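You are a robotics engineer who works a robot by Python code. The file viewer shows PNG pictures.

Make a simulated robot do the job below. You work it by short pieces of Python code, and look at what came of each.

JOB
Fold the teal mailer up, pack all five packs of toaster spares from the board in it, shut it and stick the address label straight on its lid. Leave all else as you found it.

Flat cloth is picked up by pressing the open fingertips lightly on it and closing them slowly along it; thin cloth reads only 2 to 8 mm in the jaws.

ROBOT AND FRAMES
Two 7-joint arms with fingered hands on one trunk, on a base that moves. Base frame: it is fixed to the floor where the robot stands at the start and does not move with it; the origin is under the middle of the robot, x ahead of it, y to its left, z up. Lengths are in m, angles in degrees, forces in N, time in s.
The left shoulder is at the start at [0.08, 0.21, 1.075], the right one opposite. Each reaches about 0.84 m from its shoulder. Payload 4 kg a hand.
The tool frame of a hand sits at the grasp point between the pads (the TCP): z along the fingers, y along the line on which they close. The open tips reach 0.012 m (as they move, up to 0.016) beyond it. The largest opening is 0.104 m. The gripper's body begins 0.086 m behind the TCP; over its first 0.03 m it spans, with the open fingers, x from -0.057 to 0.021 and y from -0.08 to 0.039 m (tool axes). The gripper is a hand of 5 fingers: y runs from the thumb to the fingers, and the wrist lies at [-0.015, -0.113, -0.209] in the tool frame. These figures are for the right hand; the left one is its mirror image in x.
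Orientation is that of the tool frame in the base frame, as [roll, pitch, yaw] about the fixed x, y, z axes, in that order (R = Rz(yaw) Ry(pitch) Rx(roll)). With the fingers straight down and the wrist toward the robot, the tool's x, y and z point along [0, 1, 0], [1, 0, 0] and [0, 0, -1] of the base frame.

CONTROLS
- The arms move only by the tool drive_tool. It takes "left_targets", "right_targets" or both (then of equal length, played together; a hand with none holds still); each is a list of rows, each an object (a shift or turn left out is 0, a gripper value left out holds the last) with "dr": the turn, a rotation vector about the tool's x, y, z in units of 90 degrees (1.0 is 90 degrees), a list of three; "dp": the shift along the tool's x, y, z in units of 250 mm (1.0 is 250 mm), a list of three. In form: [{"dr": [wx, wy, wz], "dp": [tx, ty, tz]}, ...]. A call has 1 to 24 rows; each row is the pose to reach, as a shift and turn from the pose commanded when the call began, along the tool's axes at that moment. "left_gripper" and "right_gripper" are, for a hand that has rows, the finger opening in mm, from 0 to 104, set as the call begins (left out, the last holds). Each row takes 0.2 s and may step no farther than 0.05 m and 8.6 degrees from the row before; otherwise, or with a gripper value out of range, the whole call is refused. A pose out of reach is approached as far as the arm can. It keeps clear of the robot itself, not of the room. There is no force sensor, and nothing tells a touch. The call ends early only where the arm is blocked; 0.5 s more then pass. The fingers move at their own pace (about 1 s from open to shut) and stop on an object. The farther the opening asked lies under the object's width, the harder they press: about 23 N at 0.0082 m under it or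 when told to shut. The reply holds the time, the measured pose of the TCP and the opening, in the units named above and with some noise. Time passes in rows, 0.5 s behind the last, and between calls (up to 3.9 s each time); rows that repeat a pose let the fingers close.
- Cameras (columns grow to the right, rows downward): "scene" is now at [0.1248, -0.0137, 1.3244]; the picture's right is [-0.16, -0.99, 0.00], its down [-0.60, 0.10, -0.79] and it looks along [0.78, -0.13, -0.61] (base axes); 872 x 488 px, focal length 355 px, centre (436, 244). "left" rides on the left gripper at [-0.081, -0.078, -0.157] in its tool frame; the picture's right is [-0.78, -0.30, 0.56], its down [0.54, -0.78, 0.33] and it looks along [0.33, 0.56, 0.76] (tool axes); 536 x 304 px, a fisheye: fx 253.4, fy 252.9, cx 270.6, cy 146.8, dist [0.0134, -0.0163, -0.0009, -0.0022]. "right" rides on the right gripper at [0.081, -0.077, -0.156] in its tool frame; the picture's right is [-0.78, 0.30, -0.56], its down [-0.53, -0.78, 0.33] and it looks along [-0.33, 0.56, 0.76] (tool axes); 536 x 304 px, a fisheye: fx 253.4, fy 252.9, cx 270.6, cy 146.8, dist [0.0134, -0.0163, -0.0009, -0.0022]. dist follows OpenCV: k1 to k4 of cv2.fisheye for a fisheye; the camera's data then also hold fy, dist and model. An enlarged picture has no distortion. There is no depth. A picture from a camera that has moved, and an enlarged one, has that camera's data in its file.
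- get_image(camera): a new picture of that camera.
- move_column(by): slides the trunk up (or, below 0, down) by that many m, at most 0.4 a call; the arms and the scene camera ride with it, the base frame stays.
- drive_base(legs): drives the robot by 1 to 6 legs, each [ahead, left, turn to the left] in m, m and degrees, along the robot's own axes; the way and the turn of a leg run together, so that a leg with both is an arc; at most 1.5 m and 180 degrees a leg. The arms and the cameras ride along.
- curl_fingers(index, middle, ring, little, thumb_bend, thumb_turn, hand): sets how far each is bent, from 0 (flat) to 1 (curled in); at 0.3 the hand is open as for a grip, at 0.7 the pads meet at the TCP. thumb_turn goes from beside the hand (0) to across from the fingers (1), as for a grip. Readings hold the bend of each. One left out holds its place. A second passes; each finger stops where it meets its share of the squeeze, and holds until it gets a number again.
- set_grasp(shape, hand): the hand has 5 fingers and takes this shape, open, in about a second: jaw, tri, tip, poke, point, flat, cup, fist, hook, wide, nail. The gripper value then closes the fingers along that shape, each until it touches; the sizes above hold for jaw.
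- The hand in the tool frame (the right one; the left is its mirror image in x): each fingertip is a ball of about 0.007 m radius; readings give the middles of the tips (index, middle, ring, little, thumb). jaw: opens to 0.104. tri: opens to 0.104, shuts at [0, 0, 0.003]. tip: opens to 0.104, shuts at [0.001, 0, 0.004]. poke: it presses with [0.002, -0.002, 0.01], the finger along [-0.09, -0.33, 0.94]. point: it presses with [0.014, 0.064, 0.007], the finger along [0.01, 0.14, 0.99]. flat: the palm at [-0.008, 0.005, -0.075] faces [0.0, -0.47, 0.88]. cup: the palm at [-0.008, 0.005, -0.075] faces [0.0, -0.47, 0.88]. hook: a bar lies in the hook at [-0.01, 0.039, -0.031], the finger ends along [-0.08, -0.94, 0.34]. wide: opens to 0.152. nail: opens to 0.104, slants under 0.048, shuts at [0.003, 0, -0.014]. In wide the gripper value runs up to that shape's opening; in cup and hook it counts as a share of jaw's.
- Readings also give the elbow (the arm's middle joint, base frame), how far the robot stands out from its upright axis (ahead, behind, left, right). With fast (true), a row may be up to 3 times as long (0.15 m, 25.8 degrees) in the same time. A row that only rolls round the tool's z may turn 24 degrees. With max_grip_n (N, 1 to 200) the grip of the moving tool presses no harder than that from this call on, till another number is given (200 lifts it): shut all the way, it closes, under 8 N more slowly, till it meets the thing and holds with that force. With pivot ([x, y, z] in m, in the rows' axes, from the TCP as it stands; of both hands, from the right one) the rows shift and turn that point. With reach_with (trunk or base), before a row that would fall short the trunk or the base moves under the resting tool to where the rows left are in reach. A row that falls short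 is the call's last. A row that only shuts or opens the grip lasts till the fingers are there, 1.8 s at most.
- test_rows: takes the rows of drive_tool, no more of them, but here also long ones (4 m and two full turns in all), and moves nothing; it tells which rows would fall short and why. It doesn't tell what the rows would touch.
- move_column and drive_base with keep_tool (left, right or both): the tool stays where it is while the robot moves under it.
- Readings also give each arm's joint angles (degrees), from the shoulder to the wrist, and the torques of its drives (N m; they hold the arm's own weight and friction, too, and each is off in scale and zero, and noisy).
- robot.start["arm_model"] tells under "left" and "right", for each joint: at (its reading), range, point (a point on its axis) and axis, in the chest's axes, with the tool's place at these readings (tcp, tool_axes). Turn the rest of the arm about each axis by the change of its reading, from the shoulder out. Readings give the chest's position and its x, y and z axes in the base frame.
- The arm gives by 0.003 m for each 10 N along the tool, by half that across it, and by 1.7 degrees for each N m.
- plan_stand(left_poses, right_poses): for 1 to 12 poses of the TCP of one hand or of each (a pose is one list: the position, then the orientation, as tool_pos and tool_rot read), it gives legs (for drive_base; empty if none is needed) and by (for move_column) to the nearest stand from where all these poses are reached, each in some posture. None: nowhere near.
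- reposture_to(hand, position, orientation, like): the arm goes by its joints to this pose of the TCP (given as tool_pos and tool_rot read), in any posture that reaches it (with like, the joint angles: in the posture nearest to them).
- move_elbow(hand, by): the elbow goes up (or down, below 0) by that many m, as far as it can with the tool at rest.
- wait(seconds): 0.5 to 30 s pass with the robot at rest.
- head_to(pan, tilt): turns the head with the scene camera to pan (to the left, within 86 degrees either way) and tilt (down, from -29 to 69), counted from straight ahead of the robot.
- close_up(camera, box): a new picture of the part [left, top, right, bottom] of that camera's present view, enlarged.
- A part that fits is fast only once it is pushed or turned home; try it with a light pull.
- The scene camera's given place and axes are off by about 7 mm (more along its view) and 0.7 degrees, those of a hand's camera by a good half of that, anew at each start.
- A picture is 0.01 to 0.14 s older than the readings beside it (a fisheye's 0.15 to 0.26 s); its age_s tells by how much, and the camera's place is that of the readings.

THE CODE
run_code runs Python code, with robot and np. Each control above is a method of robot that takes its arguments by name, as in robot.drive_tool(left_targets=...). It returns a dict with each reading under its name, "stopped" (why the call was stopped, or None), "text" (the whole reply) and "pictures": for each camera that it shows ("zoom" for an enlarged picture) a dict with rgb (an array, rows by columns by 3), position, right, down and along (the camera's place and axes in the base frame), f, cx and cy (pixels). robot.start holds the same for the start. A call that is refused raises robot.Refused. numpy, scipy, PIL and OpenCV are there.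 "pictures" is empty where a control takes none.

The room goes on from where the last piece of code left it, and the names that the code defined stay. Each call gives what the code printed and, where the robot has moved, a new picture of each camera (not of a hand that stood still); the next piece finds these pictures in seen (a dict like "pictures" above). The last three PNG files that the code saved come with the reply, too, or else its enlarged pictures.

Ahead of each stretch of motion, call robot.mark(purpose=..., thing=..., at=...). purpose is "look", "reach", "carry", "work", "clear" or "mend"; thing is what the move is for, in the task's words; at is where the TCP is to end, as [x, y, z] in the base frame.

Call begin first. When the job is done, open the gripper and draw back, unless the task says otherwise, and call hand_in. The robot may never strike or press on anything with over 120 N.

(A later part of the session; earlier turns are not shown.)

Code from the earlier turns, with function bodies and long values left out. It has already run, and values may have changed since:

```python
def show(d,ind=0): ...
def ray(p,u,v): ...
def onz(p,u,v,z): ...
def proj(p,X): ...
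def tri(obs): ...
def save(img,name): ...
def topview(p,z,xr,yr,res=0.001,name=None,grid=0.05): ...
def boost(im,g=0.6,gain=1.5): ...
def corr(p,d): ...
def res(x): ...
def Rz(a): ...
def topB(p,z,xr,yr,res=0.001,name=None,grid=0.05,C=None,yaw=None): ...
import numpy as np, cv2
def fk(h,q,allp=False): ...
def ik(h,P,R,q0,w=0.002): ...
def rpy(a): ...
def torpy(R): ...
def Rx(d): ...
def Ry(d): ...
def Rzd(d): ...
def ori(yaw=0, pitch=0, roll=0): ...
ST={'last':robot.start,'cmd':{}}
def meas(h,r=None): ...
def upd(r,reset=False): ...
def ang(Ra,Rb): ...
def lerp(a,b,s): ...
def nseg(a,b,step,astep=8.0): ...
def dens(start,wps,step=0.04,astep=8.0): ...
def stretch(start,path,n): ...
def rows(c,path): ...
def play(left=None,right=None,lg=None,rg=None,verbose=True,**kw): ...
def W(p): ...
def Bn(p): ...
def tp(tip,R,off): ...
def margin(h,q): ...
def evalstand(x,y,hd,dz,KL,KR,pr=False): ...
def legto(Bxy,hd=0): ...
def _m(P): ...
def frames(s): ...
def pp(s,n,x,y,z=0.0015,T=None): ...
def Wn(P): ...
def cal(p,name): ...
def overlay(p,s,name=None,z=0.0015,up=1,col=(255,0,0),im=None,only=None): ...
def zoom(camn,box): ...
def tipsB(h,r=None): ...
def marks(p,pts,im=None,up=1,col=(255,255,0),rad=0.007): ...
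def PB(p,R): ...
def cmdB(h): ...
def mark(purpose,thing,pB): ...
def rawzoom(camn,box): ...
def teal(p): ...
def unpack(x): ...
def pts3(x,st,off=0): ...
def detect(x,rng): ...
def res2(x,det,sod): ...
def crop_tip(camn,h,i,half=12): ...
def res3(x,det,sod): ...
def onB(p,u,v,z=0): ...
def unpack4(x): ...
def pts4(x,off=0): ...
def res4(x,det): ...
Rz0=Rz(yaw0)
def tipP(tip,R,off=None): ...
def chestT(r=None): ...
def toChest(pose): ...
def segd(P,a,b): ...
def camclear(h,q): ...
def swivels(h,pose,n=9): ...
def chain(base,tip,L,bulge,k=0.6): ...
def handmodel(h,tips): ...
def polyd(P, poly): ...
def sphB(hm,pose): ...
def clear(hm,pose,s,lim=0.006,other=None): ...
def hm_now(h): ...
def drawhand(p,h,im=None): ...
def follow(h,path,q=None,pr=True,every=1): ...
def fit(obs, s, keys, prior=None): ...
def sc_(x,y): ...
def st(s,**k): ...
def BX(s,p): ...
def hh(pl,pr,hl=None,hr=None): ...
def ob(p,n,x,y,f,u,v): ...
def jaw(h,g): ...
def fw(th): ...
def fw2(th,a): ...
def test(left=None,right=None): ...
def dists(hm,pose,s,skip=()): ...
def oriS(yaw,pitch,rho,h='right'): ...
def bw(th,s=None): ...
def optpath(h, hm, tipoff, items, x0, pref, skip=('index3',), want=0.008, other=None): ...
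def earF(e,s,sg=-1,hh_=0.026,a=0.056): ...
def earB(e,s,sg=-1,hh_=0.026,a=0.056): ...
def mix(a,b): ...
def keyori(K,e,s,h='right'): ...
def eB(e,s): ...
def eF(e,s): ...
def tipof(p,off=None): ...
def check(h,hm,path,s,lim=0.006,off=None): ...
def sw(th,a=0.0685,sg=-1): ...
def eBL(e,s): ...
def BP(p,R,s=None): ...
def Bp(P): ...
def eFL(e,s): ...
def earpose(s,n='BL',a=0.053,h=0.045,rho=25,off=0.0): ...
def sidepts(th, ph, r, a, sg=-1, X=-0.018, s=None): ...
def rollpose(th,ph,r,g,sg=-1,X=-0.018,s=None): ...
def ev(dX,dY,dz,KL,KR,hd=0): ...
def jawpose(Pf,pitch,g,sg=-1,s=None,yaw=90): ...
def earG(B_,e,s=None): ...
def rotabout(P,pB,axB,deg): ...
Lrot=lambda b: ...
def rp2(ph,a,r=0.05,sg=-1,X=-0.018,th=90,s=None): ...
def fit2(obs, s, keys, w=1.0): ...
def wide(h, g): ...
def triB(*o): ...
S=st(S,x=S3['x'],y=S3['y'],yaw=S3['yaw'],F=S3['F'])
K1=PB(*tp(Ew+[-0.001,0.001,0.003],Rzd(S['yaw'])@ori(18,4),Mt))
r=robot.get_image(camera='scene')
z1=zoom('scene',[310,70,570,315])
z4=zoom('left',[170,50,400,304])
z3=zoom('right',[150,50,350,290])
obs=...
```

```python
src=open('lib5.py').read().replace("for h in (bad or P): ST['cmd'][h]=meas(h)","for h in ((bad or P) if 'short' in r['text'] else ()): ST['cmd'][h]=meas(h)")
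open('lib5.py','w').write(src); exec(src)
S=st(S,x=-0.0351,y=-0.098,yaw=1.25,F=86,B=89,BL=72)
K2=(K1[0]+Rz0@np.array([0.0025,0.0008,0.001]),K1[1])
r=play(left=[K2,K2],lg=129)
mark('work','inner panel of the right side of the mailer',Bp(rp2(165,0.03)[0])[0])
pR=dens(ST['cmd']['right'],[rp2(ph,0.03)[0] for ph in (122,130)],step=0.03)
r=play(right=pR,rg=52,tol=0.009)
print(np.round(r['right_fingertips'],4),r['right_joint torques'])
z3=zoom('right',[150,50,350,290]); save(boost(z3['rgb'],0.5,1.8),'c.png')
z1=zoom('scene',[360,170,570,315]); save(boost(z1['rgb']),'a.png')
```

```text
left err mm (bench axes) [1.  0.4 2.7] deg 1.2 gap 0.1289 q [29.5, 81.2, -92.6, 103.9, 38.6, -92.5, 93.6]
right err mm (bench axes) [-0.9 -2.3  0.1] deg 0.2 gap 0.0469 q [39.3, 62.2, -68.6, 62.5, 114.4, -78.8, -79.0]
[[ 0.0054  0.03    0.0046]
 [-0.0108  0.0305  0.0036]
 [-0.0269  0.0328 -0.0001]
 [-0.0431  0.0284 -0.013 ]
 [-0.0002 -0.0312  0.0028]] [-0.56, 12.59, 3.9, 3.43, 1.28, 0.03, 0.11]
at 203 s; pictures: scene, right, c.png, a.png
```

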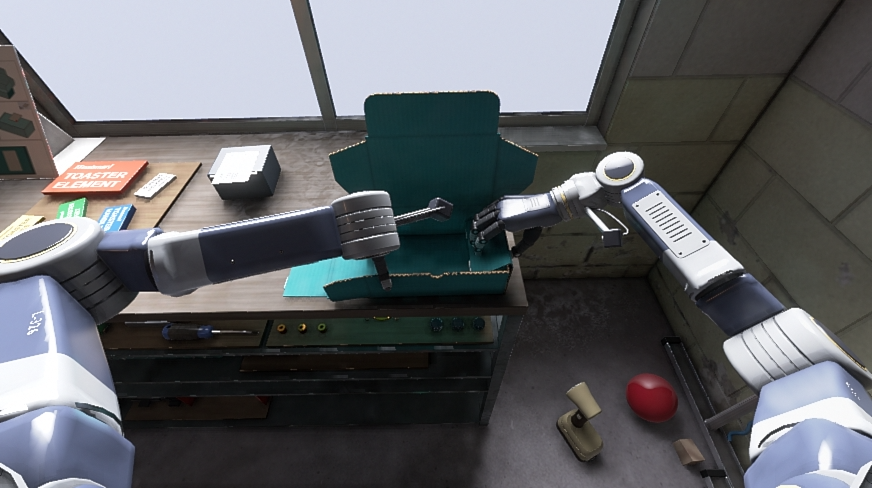

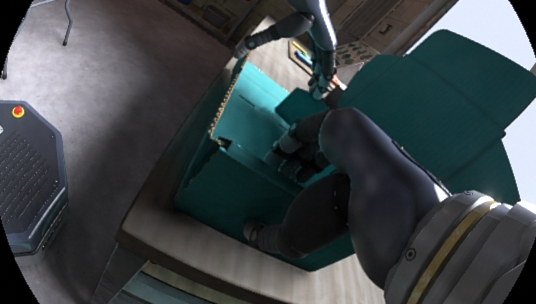

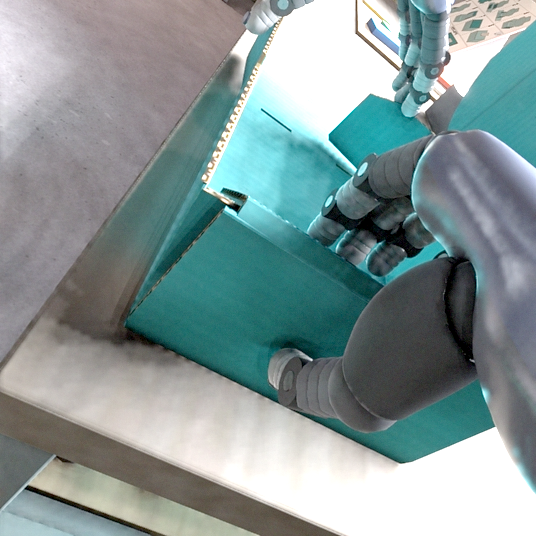

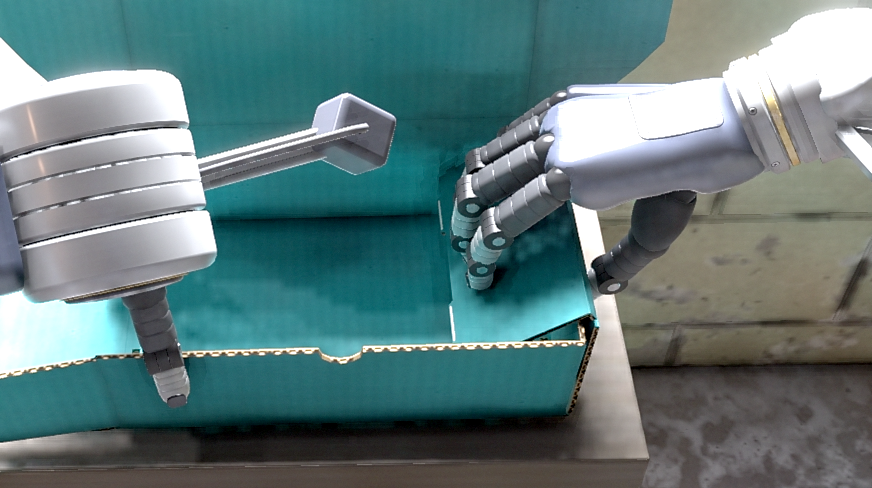

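```python
for g,phs in ((40,(138,146)),(27,(154,162))):
    pR=dens(ST['cmd']['right'],[rp2(ph,0.032)[0] for ph in phs],step=0.03)
    r=play(right=pR,rg=g,tol=0.009)
print(np.round(r['right_fingertips'],4),r['right_joint torques'])
z3=zoom('right',[150,50,350,290]); save(boost(z3['rgb'],0.5,1.8),'c.png')
z1=zoom('scene',[400,190,570,315]); save(boost(z1['rgb']),'a.png')
z4=zoom('left',[420,20,536,200]); save(boost(z4['rgb'],0.5,1.8),'b.png')
```

```text
right err mm (bench axes) [-0.1 -1.4  0.7] deg 0.2 gap 0.0367 q [37.8, 66.4, -71.6, 65.0, 108.4, -77.8, -72.6]
right err mm (bench axes) [-0.9 -1.4  1.1] deg 0.3 gap 0.0249 q [36.4, 70.9, -76.0, 67.2, 104.3, -76.7, -66.9]
[[ 0.0062  0.0169  0.0026]
 [-0.0112  0.017   0.003 ]
 [-0.0272  0.0247  0.0001]
 [-0.0419  0.0181 -0.0119]
 [ 0.0002 -0.0131  0.0018]] [-1.34, 13.99, 4.56, 2.84, 1.11, 0.56, 0.16]
at 205 s; pictures: scene, right, c.png, a.png, b.png
```

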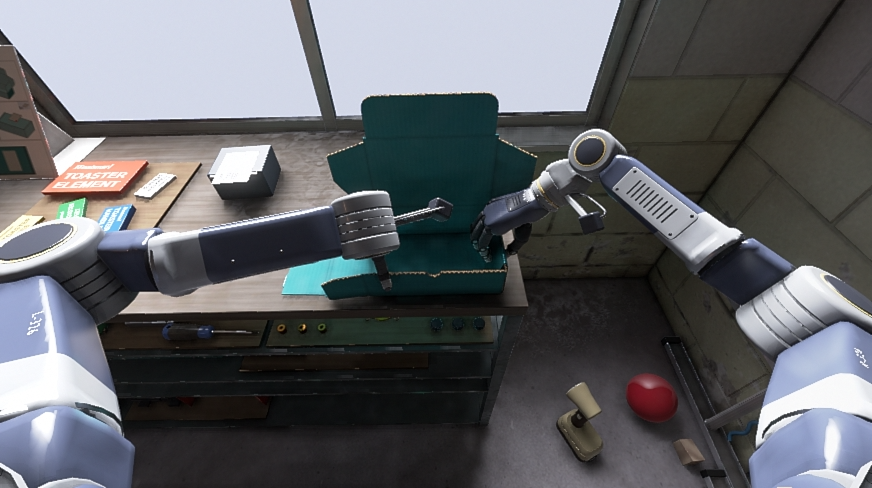

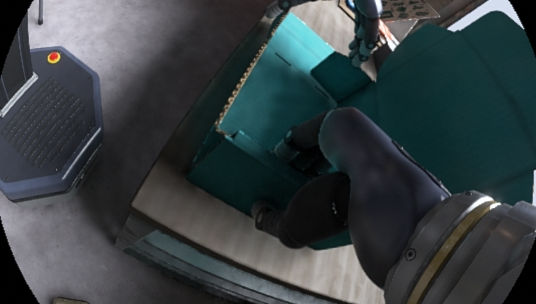

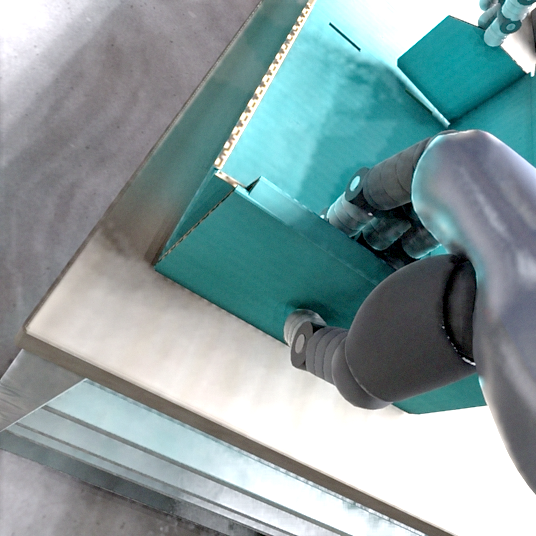

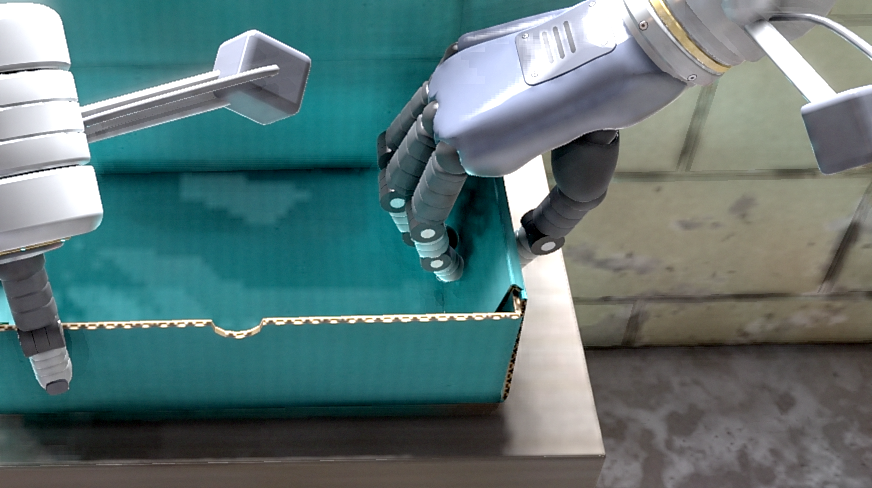

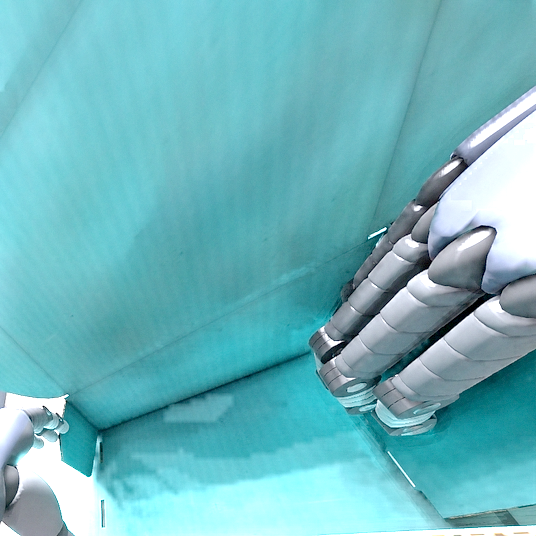

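```python
S=st(S,y=-0.0965)
Pe=PB(*BP([-0.018,-0.1195,0.033],ori(90,0)))
mark('work','tabs of the right side of the mailer',Bp(Pe)[0])
pR=dens(ST['cmd']['right'],[Pe],step=0.006,astep=5)
r=play(right=pR+[Pe],rg=0,tol=0.009)
print(np.round(r['right_fingertips'],4),r['right_joint torques'])
z3=zoom('right',[150,70,350,290]); save(boost(z3['rgb'],0.5,1.8),'c.png')
z1=zoom('scene',[440,220,540,305]); save(boost(z1['rgb'],0.5,1.8),'a.png')
z4=zoom('left',[440,40,536,200]); save(boost(z4['rgb'],0.5,1.8),'b.png')
```

```text
right err mm (bench axes) [-0.1 -0.5  3.1] deg 0.2 gap 0.0161 q [35.4, 72.4, -77.4, 67.5, 102.0, -77.2, -64.9]
[[ 0.0061  0.012   0.003 ]
 [-0.0111  0.0137  0.0022]
 [-0.0269  0.0195 -0.0005]
 [-0.042   0.013  -0.0119]
 [-0.0003 -0.0082  0.0011]] [-0.93, 12.28, 2.7, 1.06, 0.18, -0.13, 0.11]
at 206 s; pictures: scene, right, c.png, a.png, b.png
```

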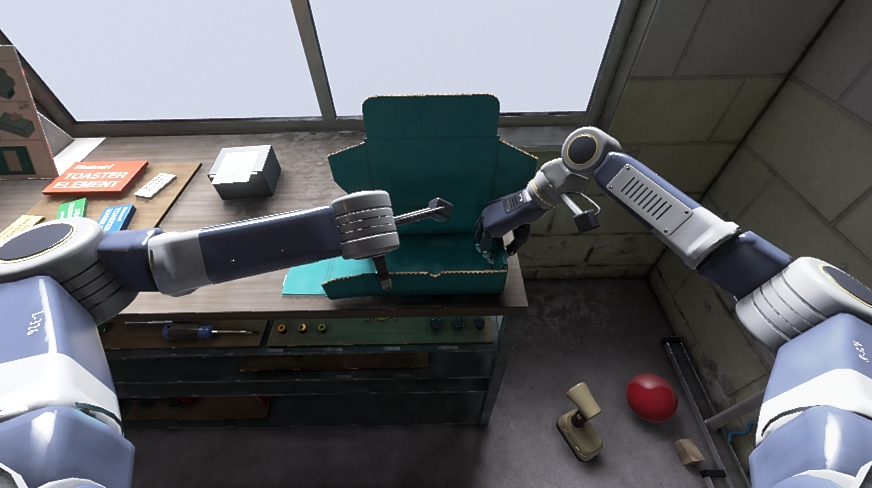

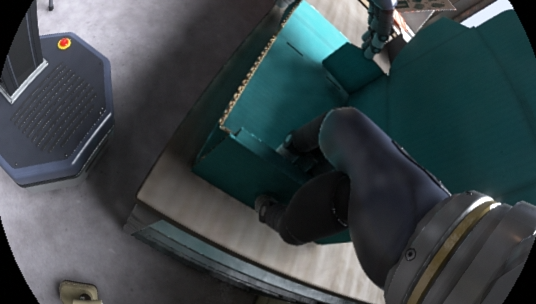

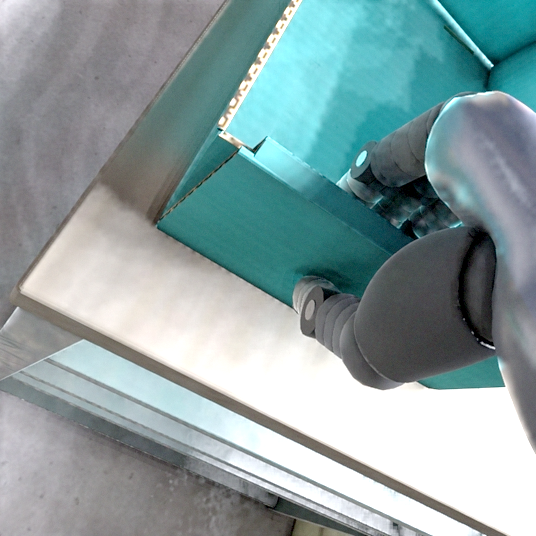

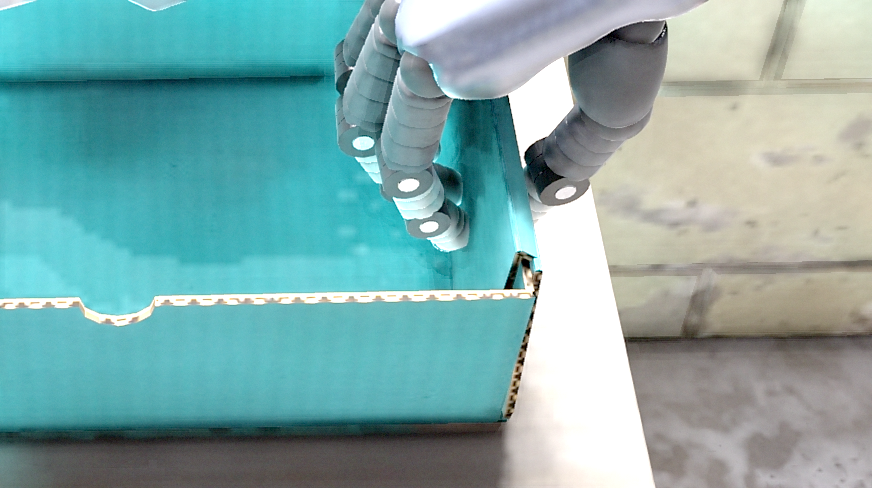

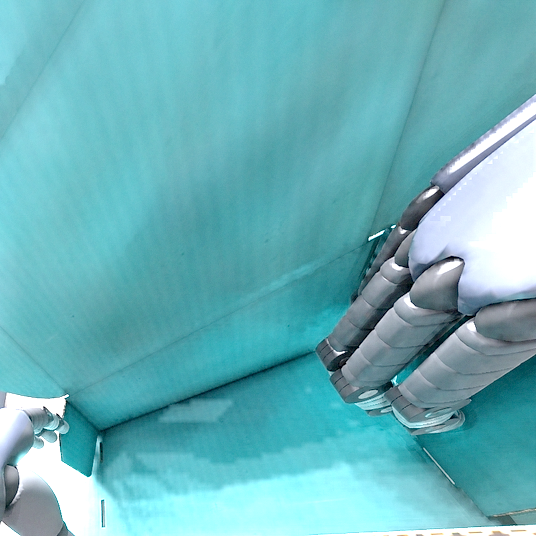

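```python
z3=zoom('right',[200,100,280,180]); save(boost(z3['rgb'],0.5,1.8),'c.png')
z1=zoom('scene',[470,235,525,300]); save(boost(z1['rgb'],0.5,1.8),'a.png')
z4=zoom('left',[470,95,536,175]); save(boost(z4['rgb'],0.5,1.8),'b.png')
```

```text
at 206 s; pictures: c.png, a.png, b.png
```

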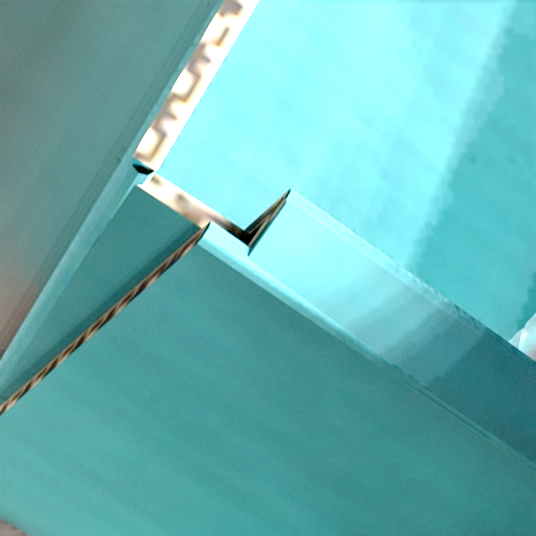

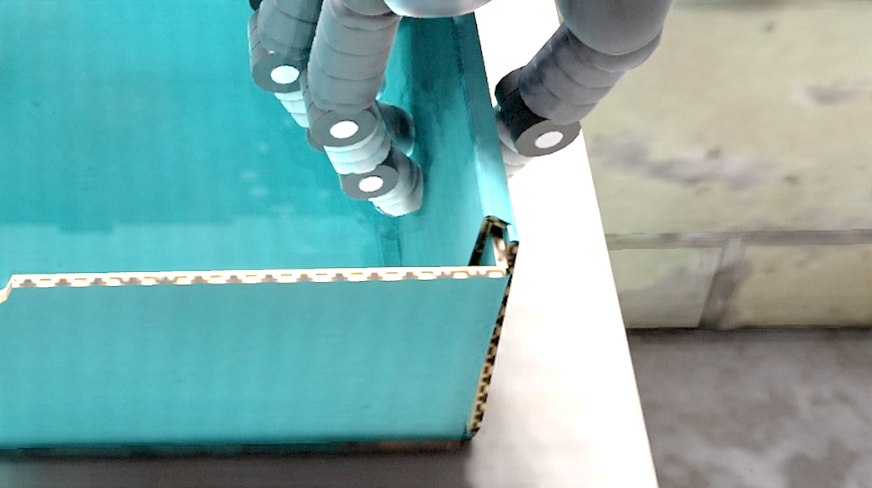

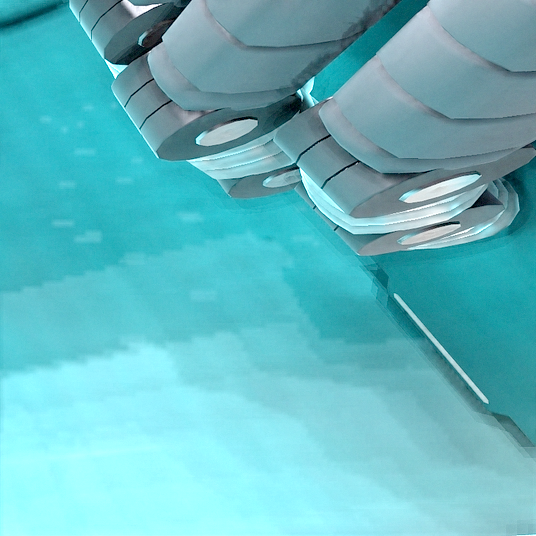

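```python
z3b=zoom('right',[150,70,350,290])
obs=[ob(z3,'R',-0.0785,-0.204,-1,209,224),ob(z3,'R1',-0.0745,-0.204,-1,250,254),ob(z3,'R1',-0.0745,-0.211,-1,290,190),ob(z3,'F',-0.1555,-0.1215,-1,133,163),
ob(z1,'R',-0.0785,-0.204,-1,519,242),ob(z1,'R2',-0.0745,-0.211,-1,485,218),ob(z1,'F',-0.1555,-0.1215,-1,507,277),ob(z1,'R',-0.0785,-0.1245,-1,481,431),ob(z3b,'R',-0.0785,-0.1245,-1,158,226),ob(z3b,'R',-0.0785,-0.204,-1,242,147),ob(z3b,'R',0.0785,-0.1245,-1,440,391)]
S3=fit2(obs,st(S,R1=70,R2=95),['x','y','yaw','F','R','R1'])
for R2 in (85,95):
    s_=st(S3,R2=R2); print(R2,'tab tip',np.round(pp(s_,'R2',-0.04,-0.2873,0),4),'slot',np.round(pp(s_,'base',-0.04,-0.1167,0),4))
overlay(z1,S3,'a.png',im=np.ascontiguousarray(boost(z1['rgb'],0.5,1.8)).copy(),z=-0.0015,only=['R','R1','R2','F'])
overlay(z4,S3,'b.png',im=np.ascontiguousarray(boost(z4['rgb'],0.5,1.8)).copy(),z=-0.0015,only=['R','R1','R2','F'])
overlay(z3,S3,'c.png',im=np.ascontiguousarray(boost(z3['rgb'],0.5,1.8)).copy(),z=-0.0015,only=['R','R1','R2','F','FR'])
print(ST['last']['right_bend'])
```

```text
{'x': -0.0342, 'y': -0.0977, 'yaw': 0.1389, 'F': 84.984, 'R': 90.5666, 'R1': 57.3457} res mm [-0.4  1.  -0.  -0.5  0.4 -0.4 -0.1  0.2  0.5 -0.6 -0.6 -0.9  0.3 -0.1 -0.1  1.7  0.3 -0.2  1.7  0.8 -2.4 -0.5] off [ 2.1 -2.3 -1.4 -0.6  4.4 -2.5]
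85 tab tip [-0.0741 -0.1668  0.0211] slot [-0.074  -0.2145  0.0015]
95 tab tip [-0.074  -0.1784  0.0138] slot [-0.074  -0.2145  0.0015]
[0.68, 0.67, 0.61, 0.68, 0.65, 1.0]
at 206 s; pictures: a.png, b.png, c.png
```

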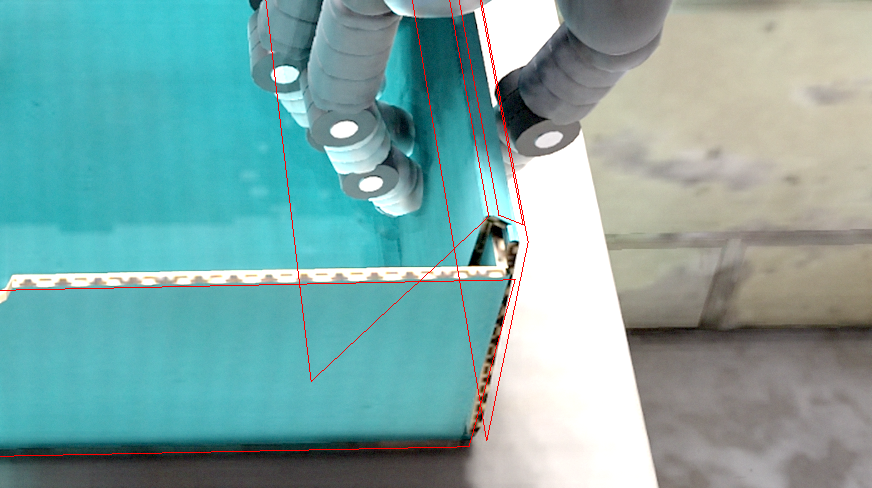

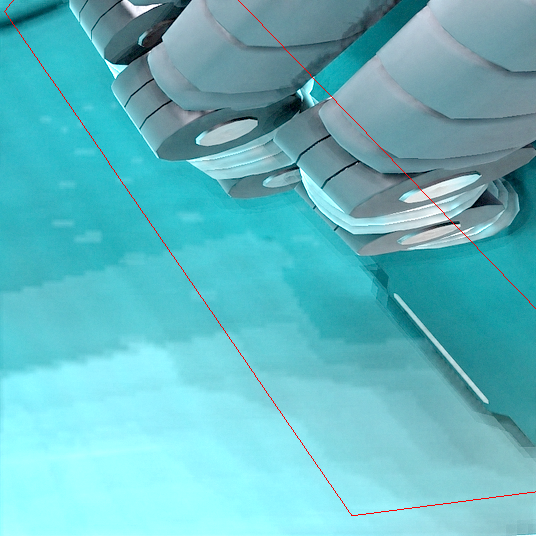

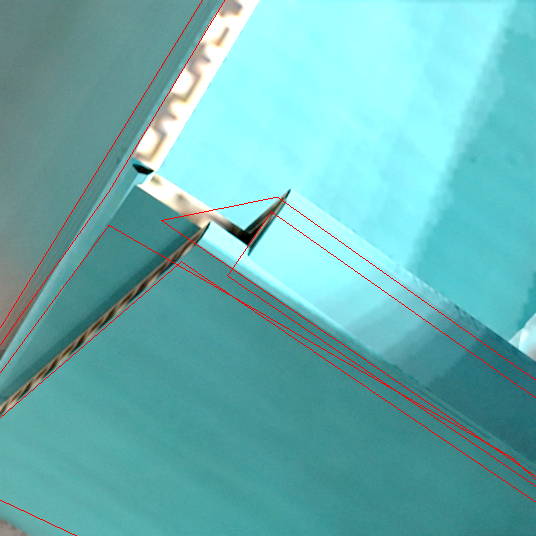

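```python
S=st(S,x=-0.0345,y=-0.0965,yaw=0.8)
Pe2=PB(*BP([-0.014,-0.1188,0.0185],ori(90,0)))
print(clear(jaw('right',14),Pe2,st(S,R1=62,R2=114,R=90),0.012))
mark('work','tabs of the right side of the mailer',Bp(Pe2)[0])
r=play(right=[ST['cmd']['right'],lerp(ST['cmd']['right'],Pe2,0.5),Pe2],rg=18,tol=0.012)
print(np.round(r['right_fingertips'],4))
r=play(right=[Pe2],rg=0,tol=0.012)
print(np.round(r['right_fingertips'],4),r['right_joint torques'])
z3=zoom('right',[200,80,290,170]); save(boost(z3['rgb'],0.5,1.8),'c.png')
z1=zoom('scene',[470,235,525,300]); save(boost(z1['rgb'],0.5,1.8),'a.png')
z4=zoom('left',[470,95,536,175]); save(boost(z4['rgb'],0.5,1.8),'b.png')
```

```text
base:middle3:4 FR:middle3:2 BR:ring3:7 R:thumb3:1 R1:palm:4 R2:middle3:-2 bench:middle3:7
right err mm (bench axes) [-0.5  0.5  2.5] deg 0.3 gap 0.0201 q [34.6, 70.9, -77.7, 65.8, 101.0, -76.2, -66.2]
[[ 0.0058  0.0153  0.0027]
 [-0.0106  0.0146  0.0016]
 [-0.0271  0.0146 -0.0015]
 [-0.0423  0.0145 -0.0119]
 [ 0.0001 -0.0112  0.0012]]
right err mm (bench axes) [-1.2 -1.6  2.2] deg 0.3 gap 0.014 q [34.7, 70.7, -77.8, 65.6, 101.0, -76.2, -66.5]
[[ 0.0066  0.0115  0.0021]
 [-0.0105  0.012   0.0034]
 [-0.0275  0.0123 -0.0004]
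 [-0.0438  0.0123 -0.012 ]
 [-0.0003 -0.0072 -0.0003]] [-1.18, 13.11, 5.07, 2.56, 1.13, 0.63, 0.14]
at 208 s; pictures: scene, right, c.png, a.png, b.png
```

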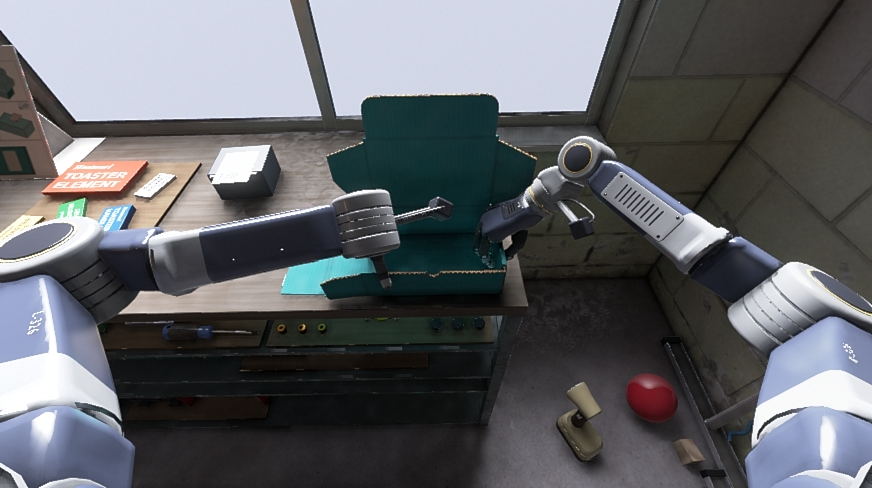

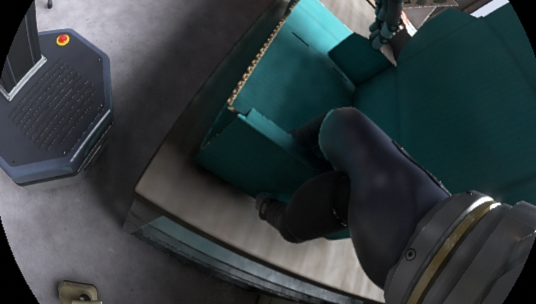

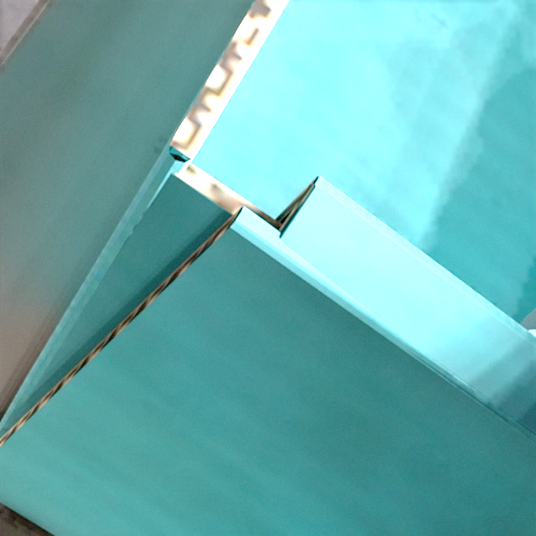

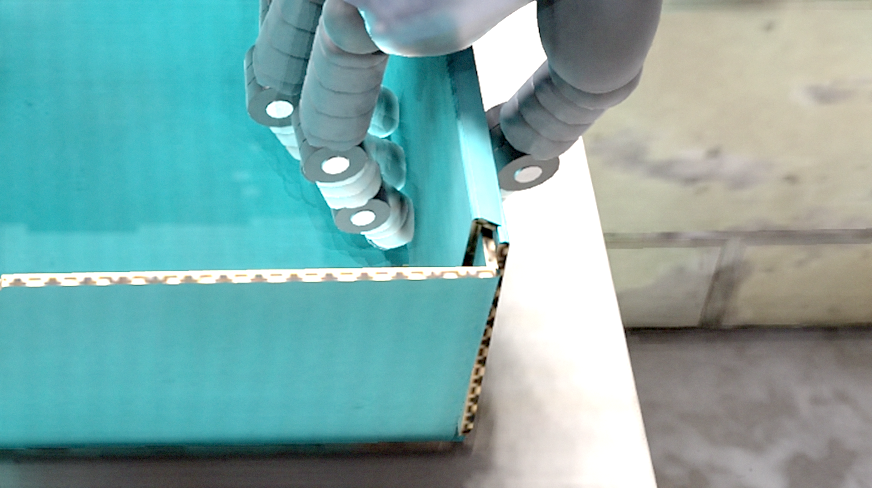

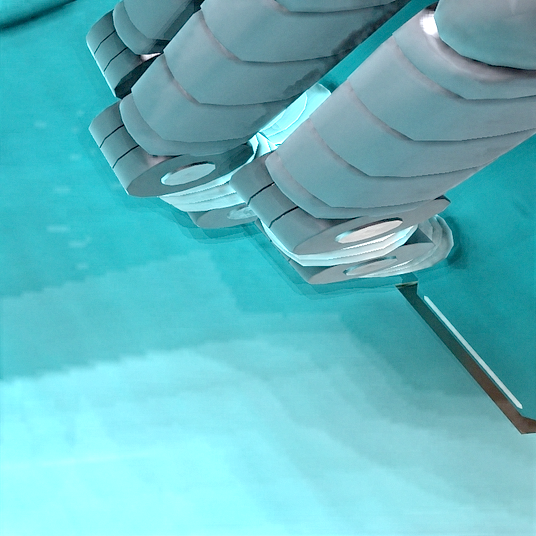

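```python
Pe3=PB(*BP([-0.014,-0.1200,0.0115],ori(90,-4)))
r=play(right=[lerp(ST['cmd']['right'],Pe3,0.5),Pe3,Pe3],tol=0.014)
print(np.round(r['right_fingertips'],4),r['right_joint torques'])
z3=zoom('right',[200,70,290,160]); save(boost(z3['rgb'],0.5,1.8),'c.png')
z1=zoom('scene',[470,235,525,300]); save(boost(z1['rgb'],0.5,1.8),'a.png')
z4=zoom('left',[470,95,536,175]); save(boost(z4['rgb'],0.5,1.8),'b.png')
```

```text
right err mm (bench axes) [-1.5  0.5  6.6] deg 0.7 gap 0.014 q [33.3, 72.2, -79.1, 66.1, 98.7, -76.2, -63.9]
[[ 0.0068  0.0122  0.002 ]
 [-0.0102  0.0119  0.0017]
 [-0.0271  0.0123 -0.0002]
 [-0.0438  0.0123 -0.012 ]
 [ 0.0006 -0.0068  0.0009]] [-1.06, 11.18, 1.91, 0.21, -0.26, 0.42, 0.06]
at 209 s; pictures: scene, right, c.png, a.png, b.png
```

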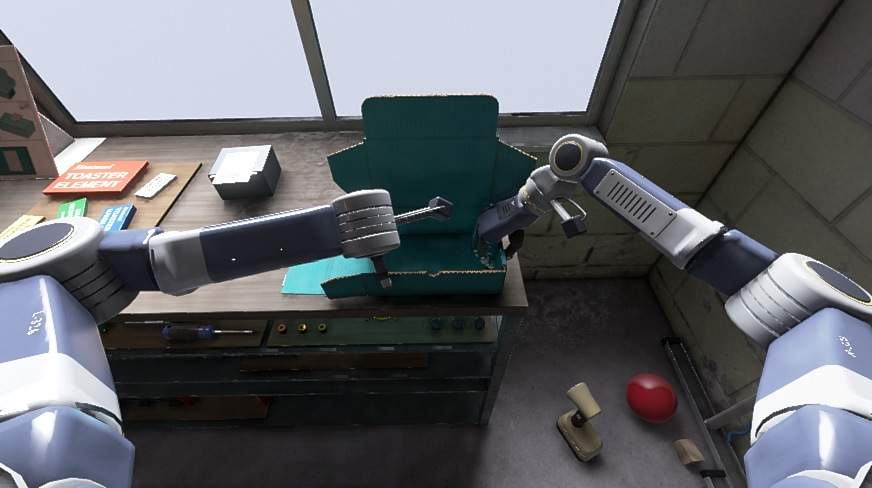

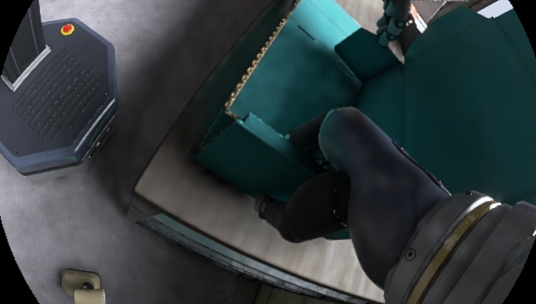

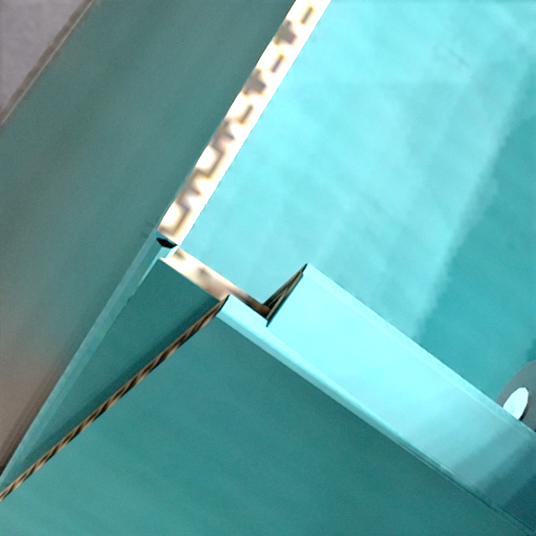

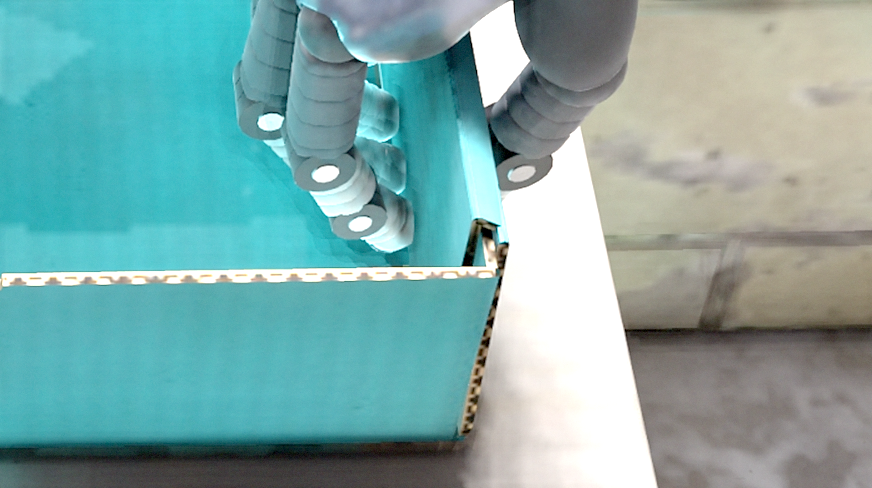

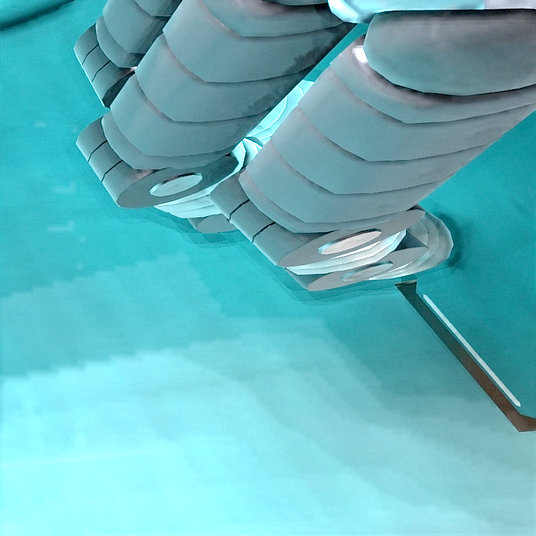

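```python
Pe4=PB(*BP([-0.014,-0.1195,0.0155],ori(90,-3)))
r=play(right=[Pe4,Pe4],rg=0,max_grip_n=7,tol=0.014)
print(np.round(r['right_fingertips'],4))
z4a=zoom('left',[470,95,536,175]); save(boost(z4a['rgb'],0.5,1.8),'b0.png')
K3=(K2[0]+Rz0@np.array([0.003,0.001,0.001]),K2[1])
mark('work','front wall of the mailer',Bp(K3)[0])
r=play(left=[K3,K3,K3],lg=121)
print(np.round(r['left_fingertips'],4),tipsB('left').round(4))
z1=zoom('scene',[470,235,525,300]); save(boost(z1['rgb'],0.5,1.8),'a.png')
z4=zoom('left',[470,95,536,175]); save(boost(z4['rgb'],0.5,1.8),'b.png')
```

```text
right err mm (bench axes) [-0.8  1.6  4. ] deg 0.5 gap 0.0133 q [33.6, 71.9, -78.7, 66.3, 98.9, -76.1, -64.1]
[[ 0.0061  0.0124  0.003 ]
 [-0.0108  0.0123  0.003 ]
 [-0.0272  0.0109 -0.0006]
 [-0.0438  0.0123 -0.012 ]
 [ 0.0002 -0.0086  0.0021]]
left err mm (bench axes) [ 1.5  0.5 -0.2] deg 0.3 gap 0.1163 q [29.5, 81.1, -92.1, 102.7, 40.0, -92.0, 92.2]
[[-0.0054  0.0598  0.0007]
 [ 0.0115  0.0617 -0.0002]
 [ 0.0281  0.063  -0.0007]
 [ 0.0432  0.0591 -0.0214]
 [-0.0002 -0.0519  0.002 ]] [[-0.0049  0.0228  0.0695]
 [-0.0088  0.0394  0.0705]
 [-0.0131  0.0555  0.0711]
 [-0.023   0.0679  0.0916]
 [-0.1117 -0.0091  0.0608]]
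at 211 s; pictures: scene, left, b0.png, a.png, b.png
```

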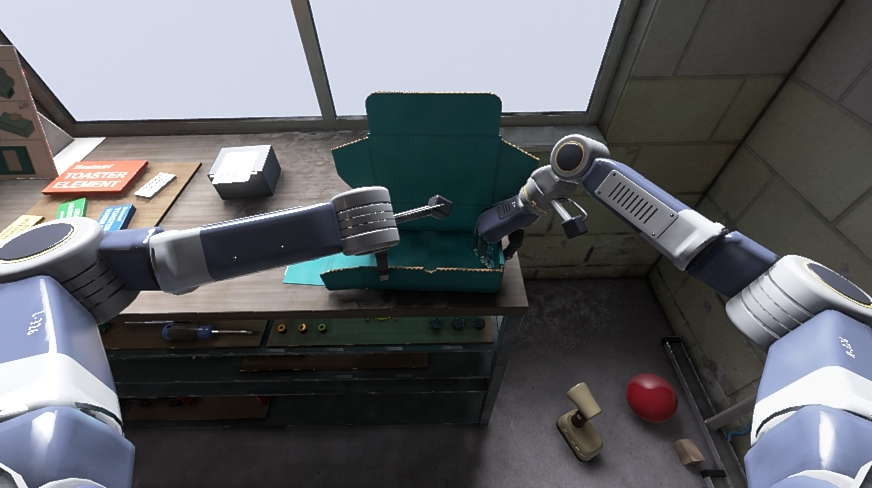

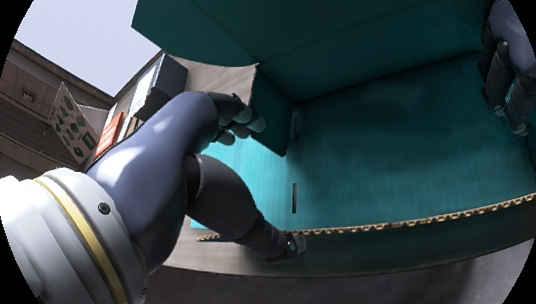

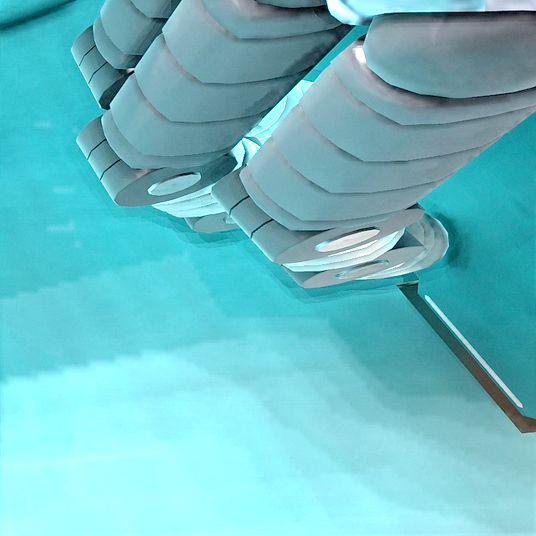

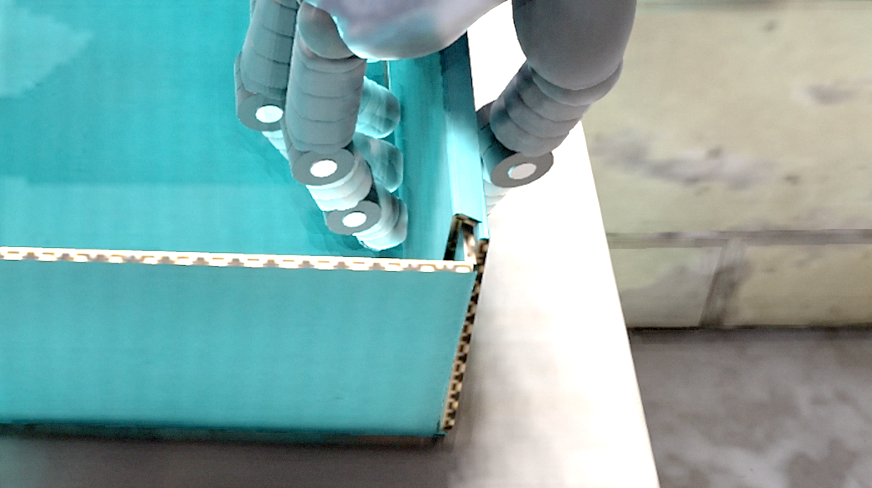

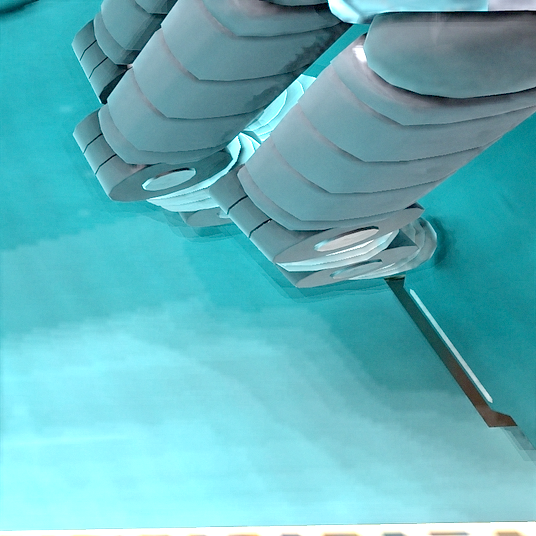

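```python
z1=zoom('scene',[310,70,570,315]); save(boost(z1['rgb']),'a.png')
z4=zoom('left',[170,50,400,304]); save(boost(z4['rgb'],0.6,1.4),'b.png')
z3=zoom('right',[170,20,400,250]); save(boost(z3['rgb'],0.5,1.8),'c.png')
```

```text
at 211 s; pictures: a.png, b.png, c.png
```

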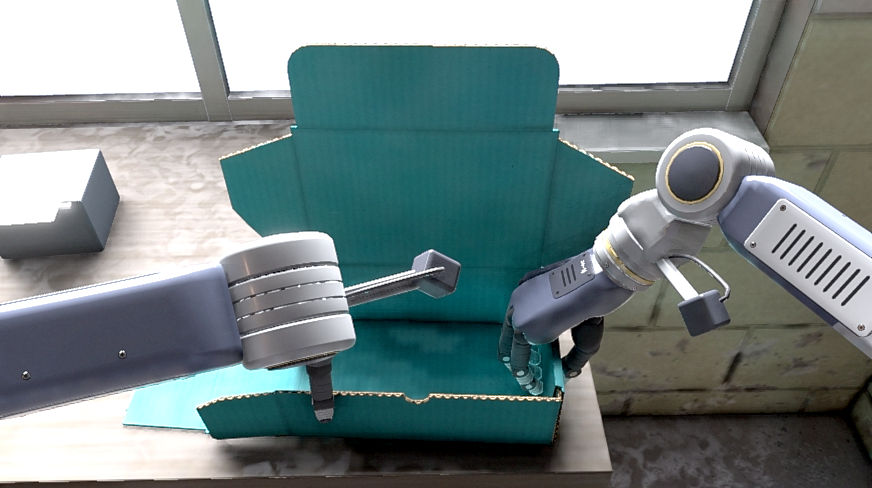

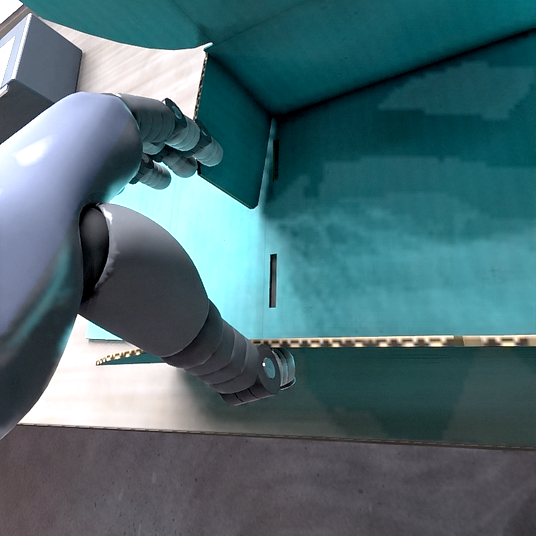

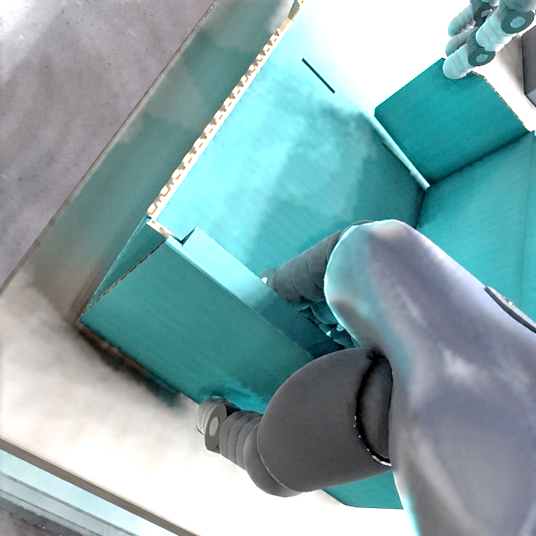

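```python
obs=[ob(z4,'base',-0.041,0.118,1,273,281),ob(z4,'BL',0.139,0.1945,0,198,172),ob(z4,'BL',0.083,0.1935,0,253,208),ob(z4,'B',0.158,0.1215,1,206,53),ob(z4,'FL',-0.139,0.1945,0,97,363),ob(z4,'L2',-0.0712,0.2865,1,87,338),
ob(z1,'F',-0.1555,0.1215,0,279,393),ob(z1,'F',-0.1555,-0.1215,0,559,400),ob(z1,'FL',-0.139,0.1945,0,197,409),ob(z1,'L2',-0.0712,0.2865,1,123,424),ob(z1,'R',-0.0785,-0.1245,0,552,443),ob(z1,'lid',0.308,0.113,1,291,127),ob(z1,'lid',0.308,-0.113,1,559,130),
ob(z3,'R',-0.0785,-0.1245,-1,80,320),ob(z3,'R',-0.0785,-0.204,-1,166,240),ob(z3,'F',-0.1555,-0.1215,-1,147,213),ob(z3,'BL',0.139,0.1945,1,441,57),ob(z3,'BL',0.083,0.1935,1,374,112),ob(z3,'base',-0.041,0.118,1,318,76),ob(z3,'B',0.158,0.1215,1,529,130)]
S3=fit2(obs,st(S,F=85,B=86),['x','y','yaw','F','B','BL','R','lid'])
za=zoom('right',[215,95,275,155]); save(boost(za['rgb'],0.6,1.4),'a.png')
zb=zoom('scene',[488,256,512,280]); save(boost(zb['rgb'],0.6,1.4),'b.png')
zc=zoom('left',[505,115,536,155]); save(boost(zc['rgb'],0.6,1.6),'c.png'); print(za['f'],zb['f'],zc['f'])
```

```text
{'x': -0.023, 'y': -0.0905, 'yaw': -3.2327, 'F': 84.6276, 'B': 89.3229, 'BL': 81.0462, 'R': 90.3281, 'lid': -1.1752} res mm [ 0.2 -0.7 -0.   1.2 -0.4 -0.  -1.2 -0.9  0.7  0.2  0.5  0.  -2.1 -0.8  1.4 -0.4 -0.4  0.1  0.6 -0.1  1.   0.5  0.8  0.4 -1.6  0.2 -0.8 -0.7  0.4  0.2 -0.7
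  0.6 -0.1  1.1 -0.8 -0.5 -0.1 -0.3  2.4 -0.5] off [ 2.7  1.1  3.6  1.3 -3.2 -0.3]
1999.5 5678.7 1153.1
at 211 s; pictures: a.png, b.png, c.png
```

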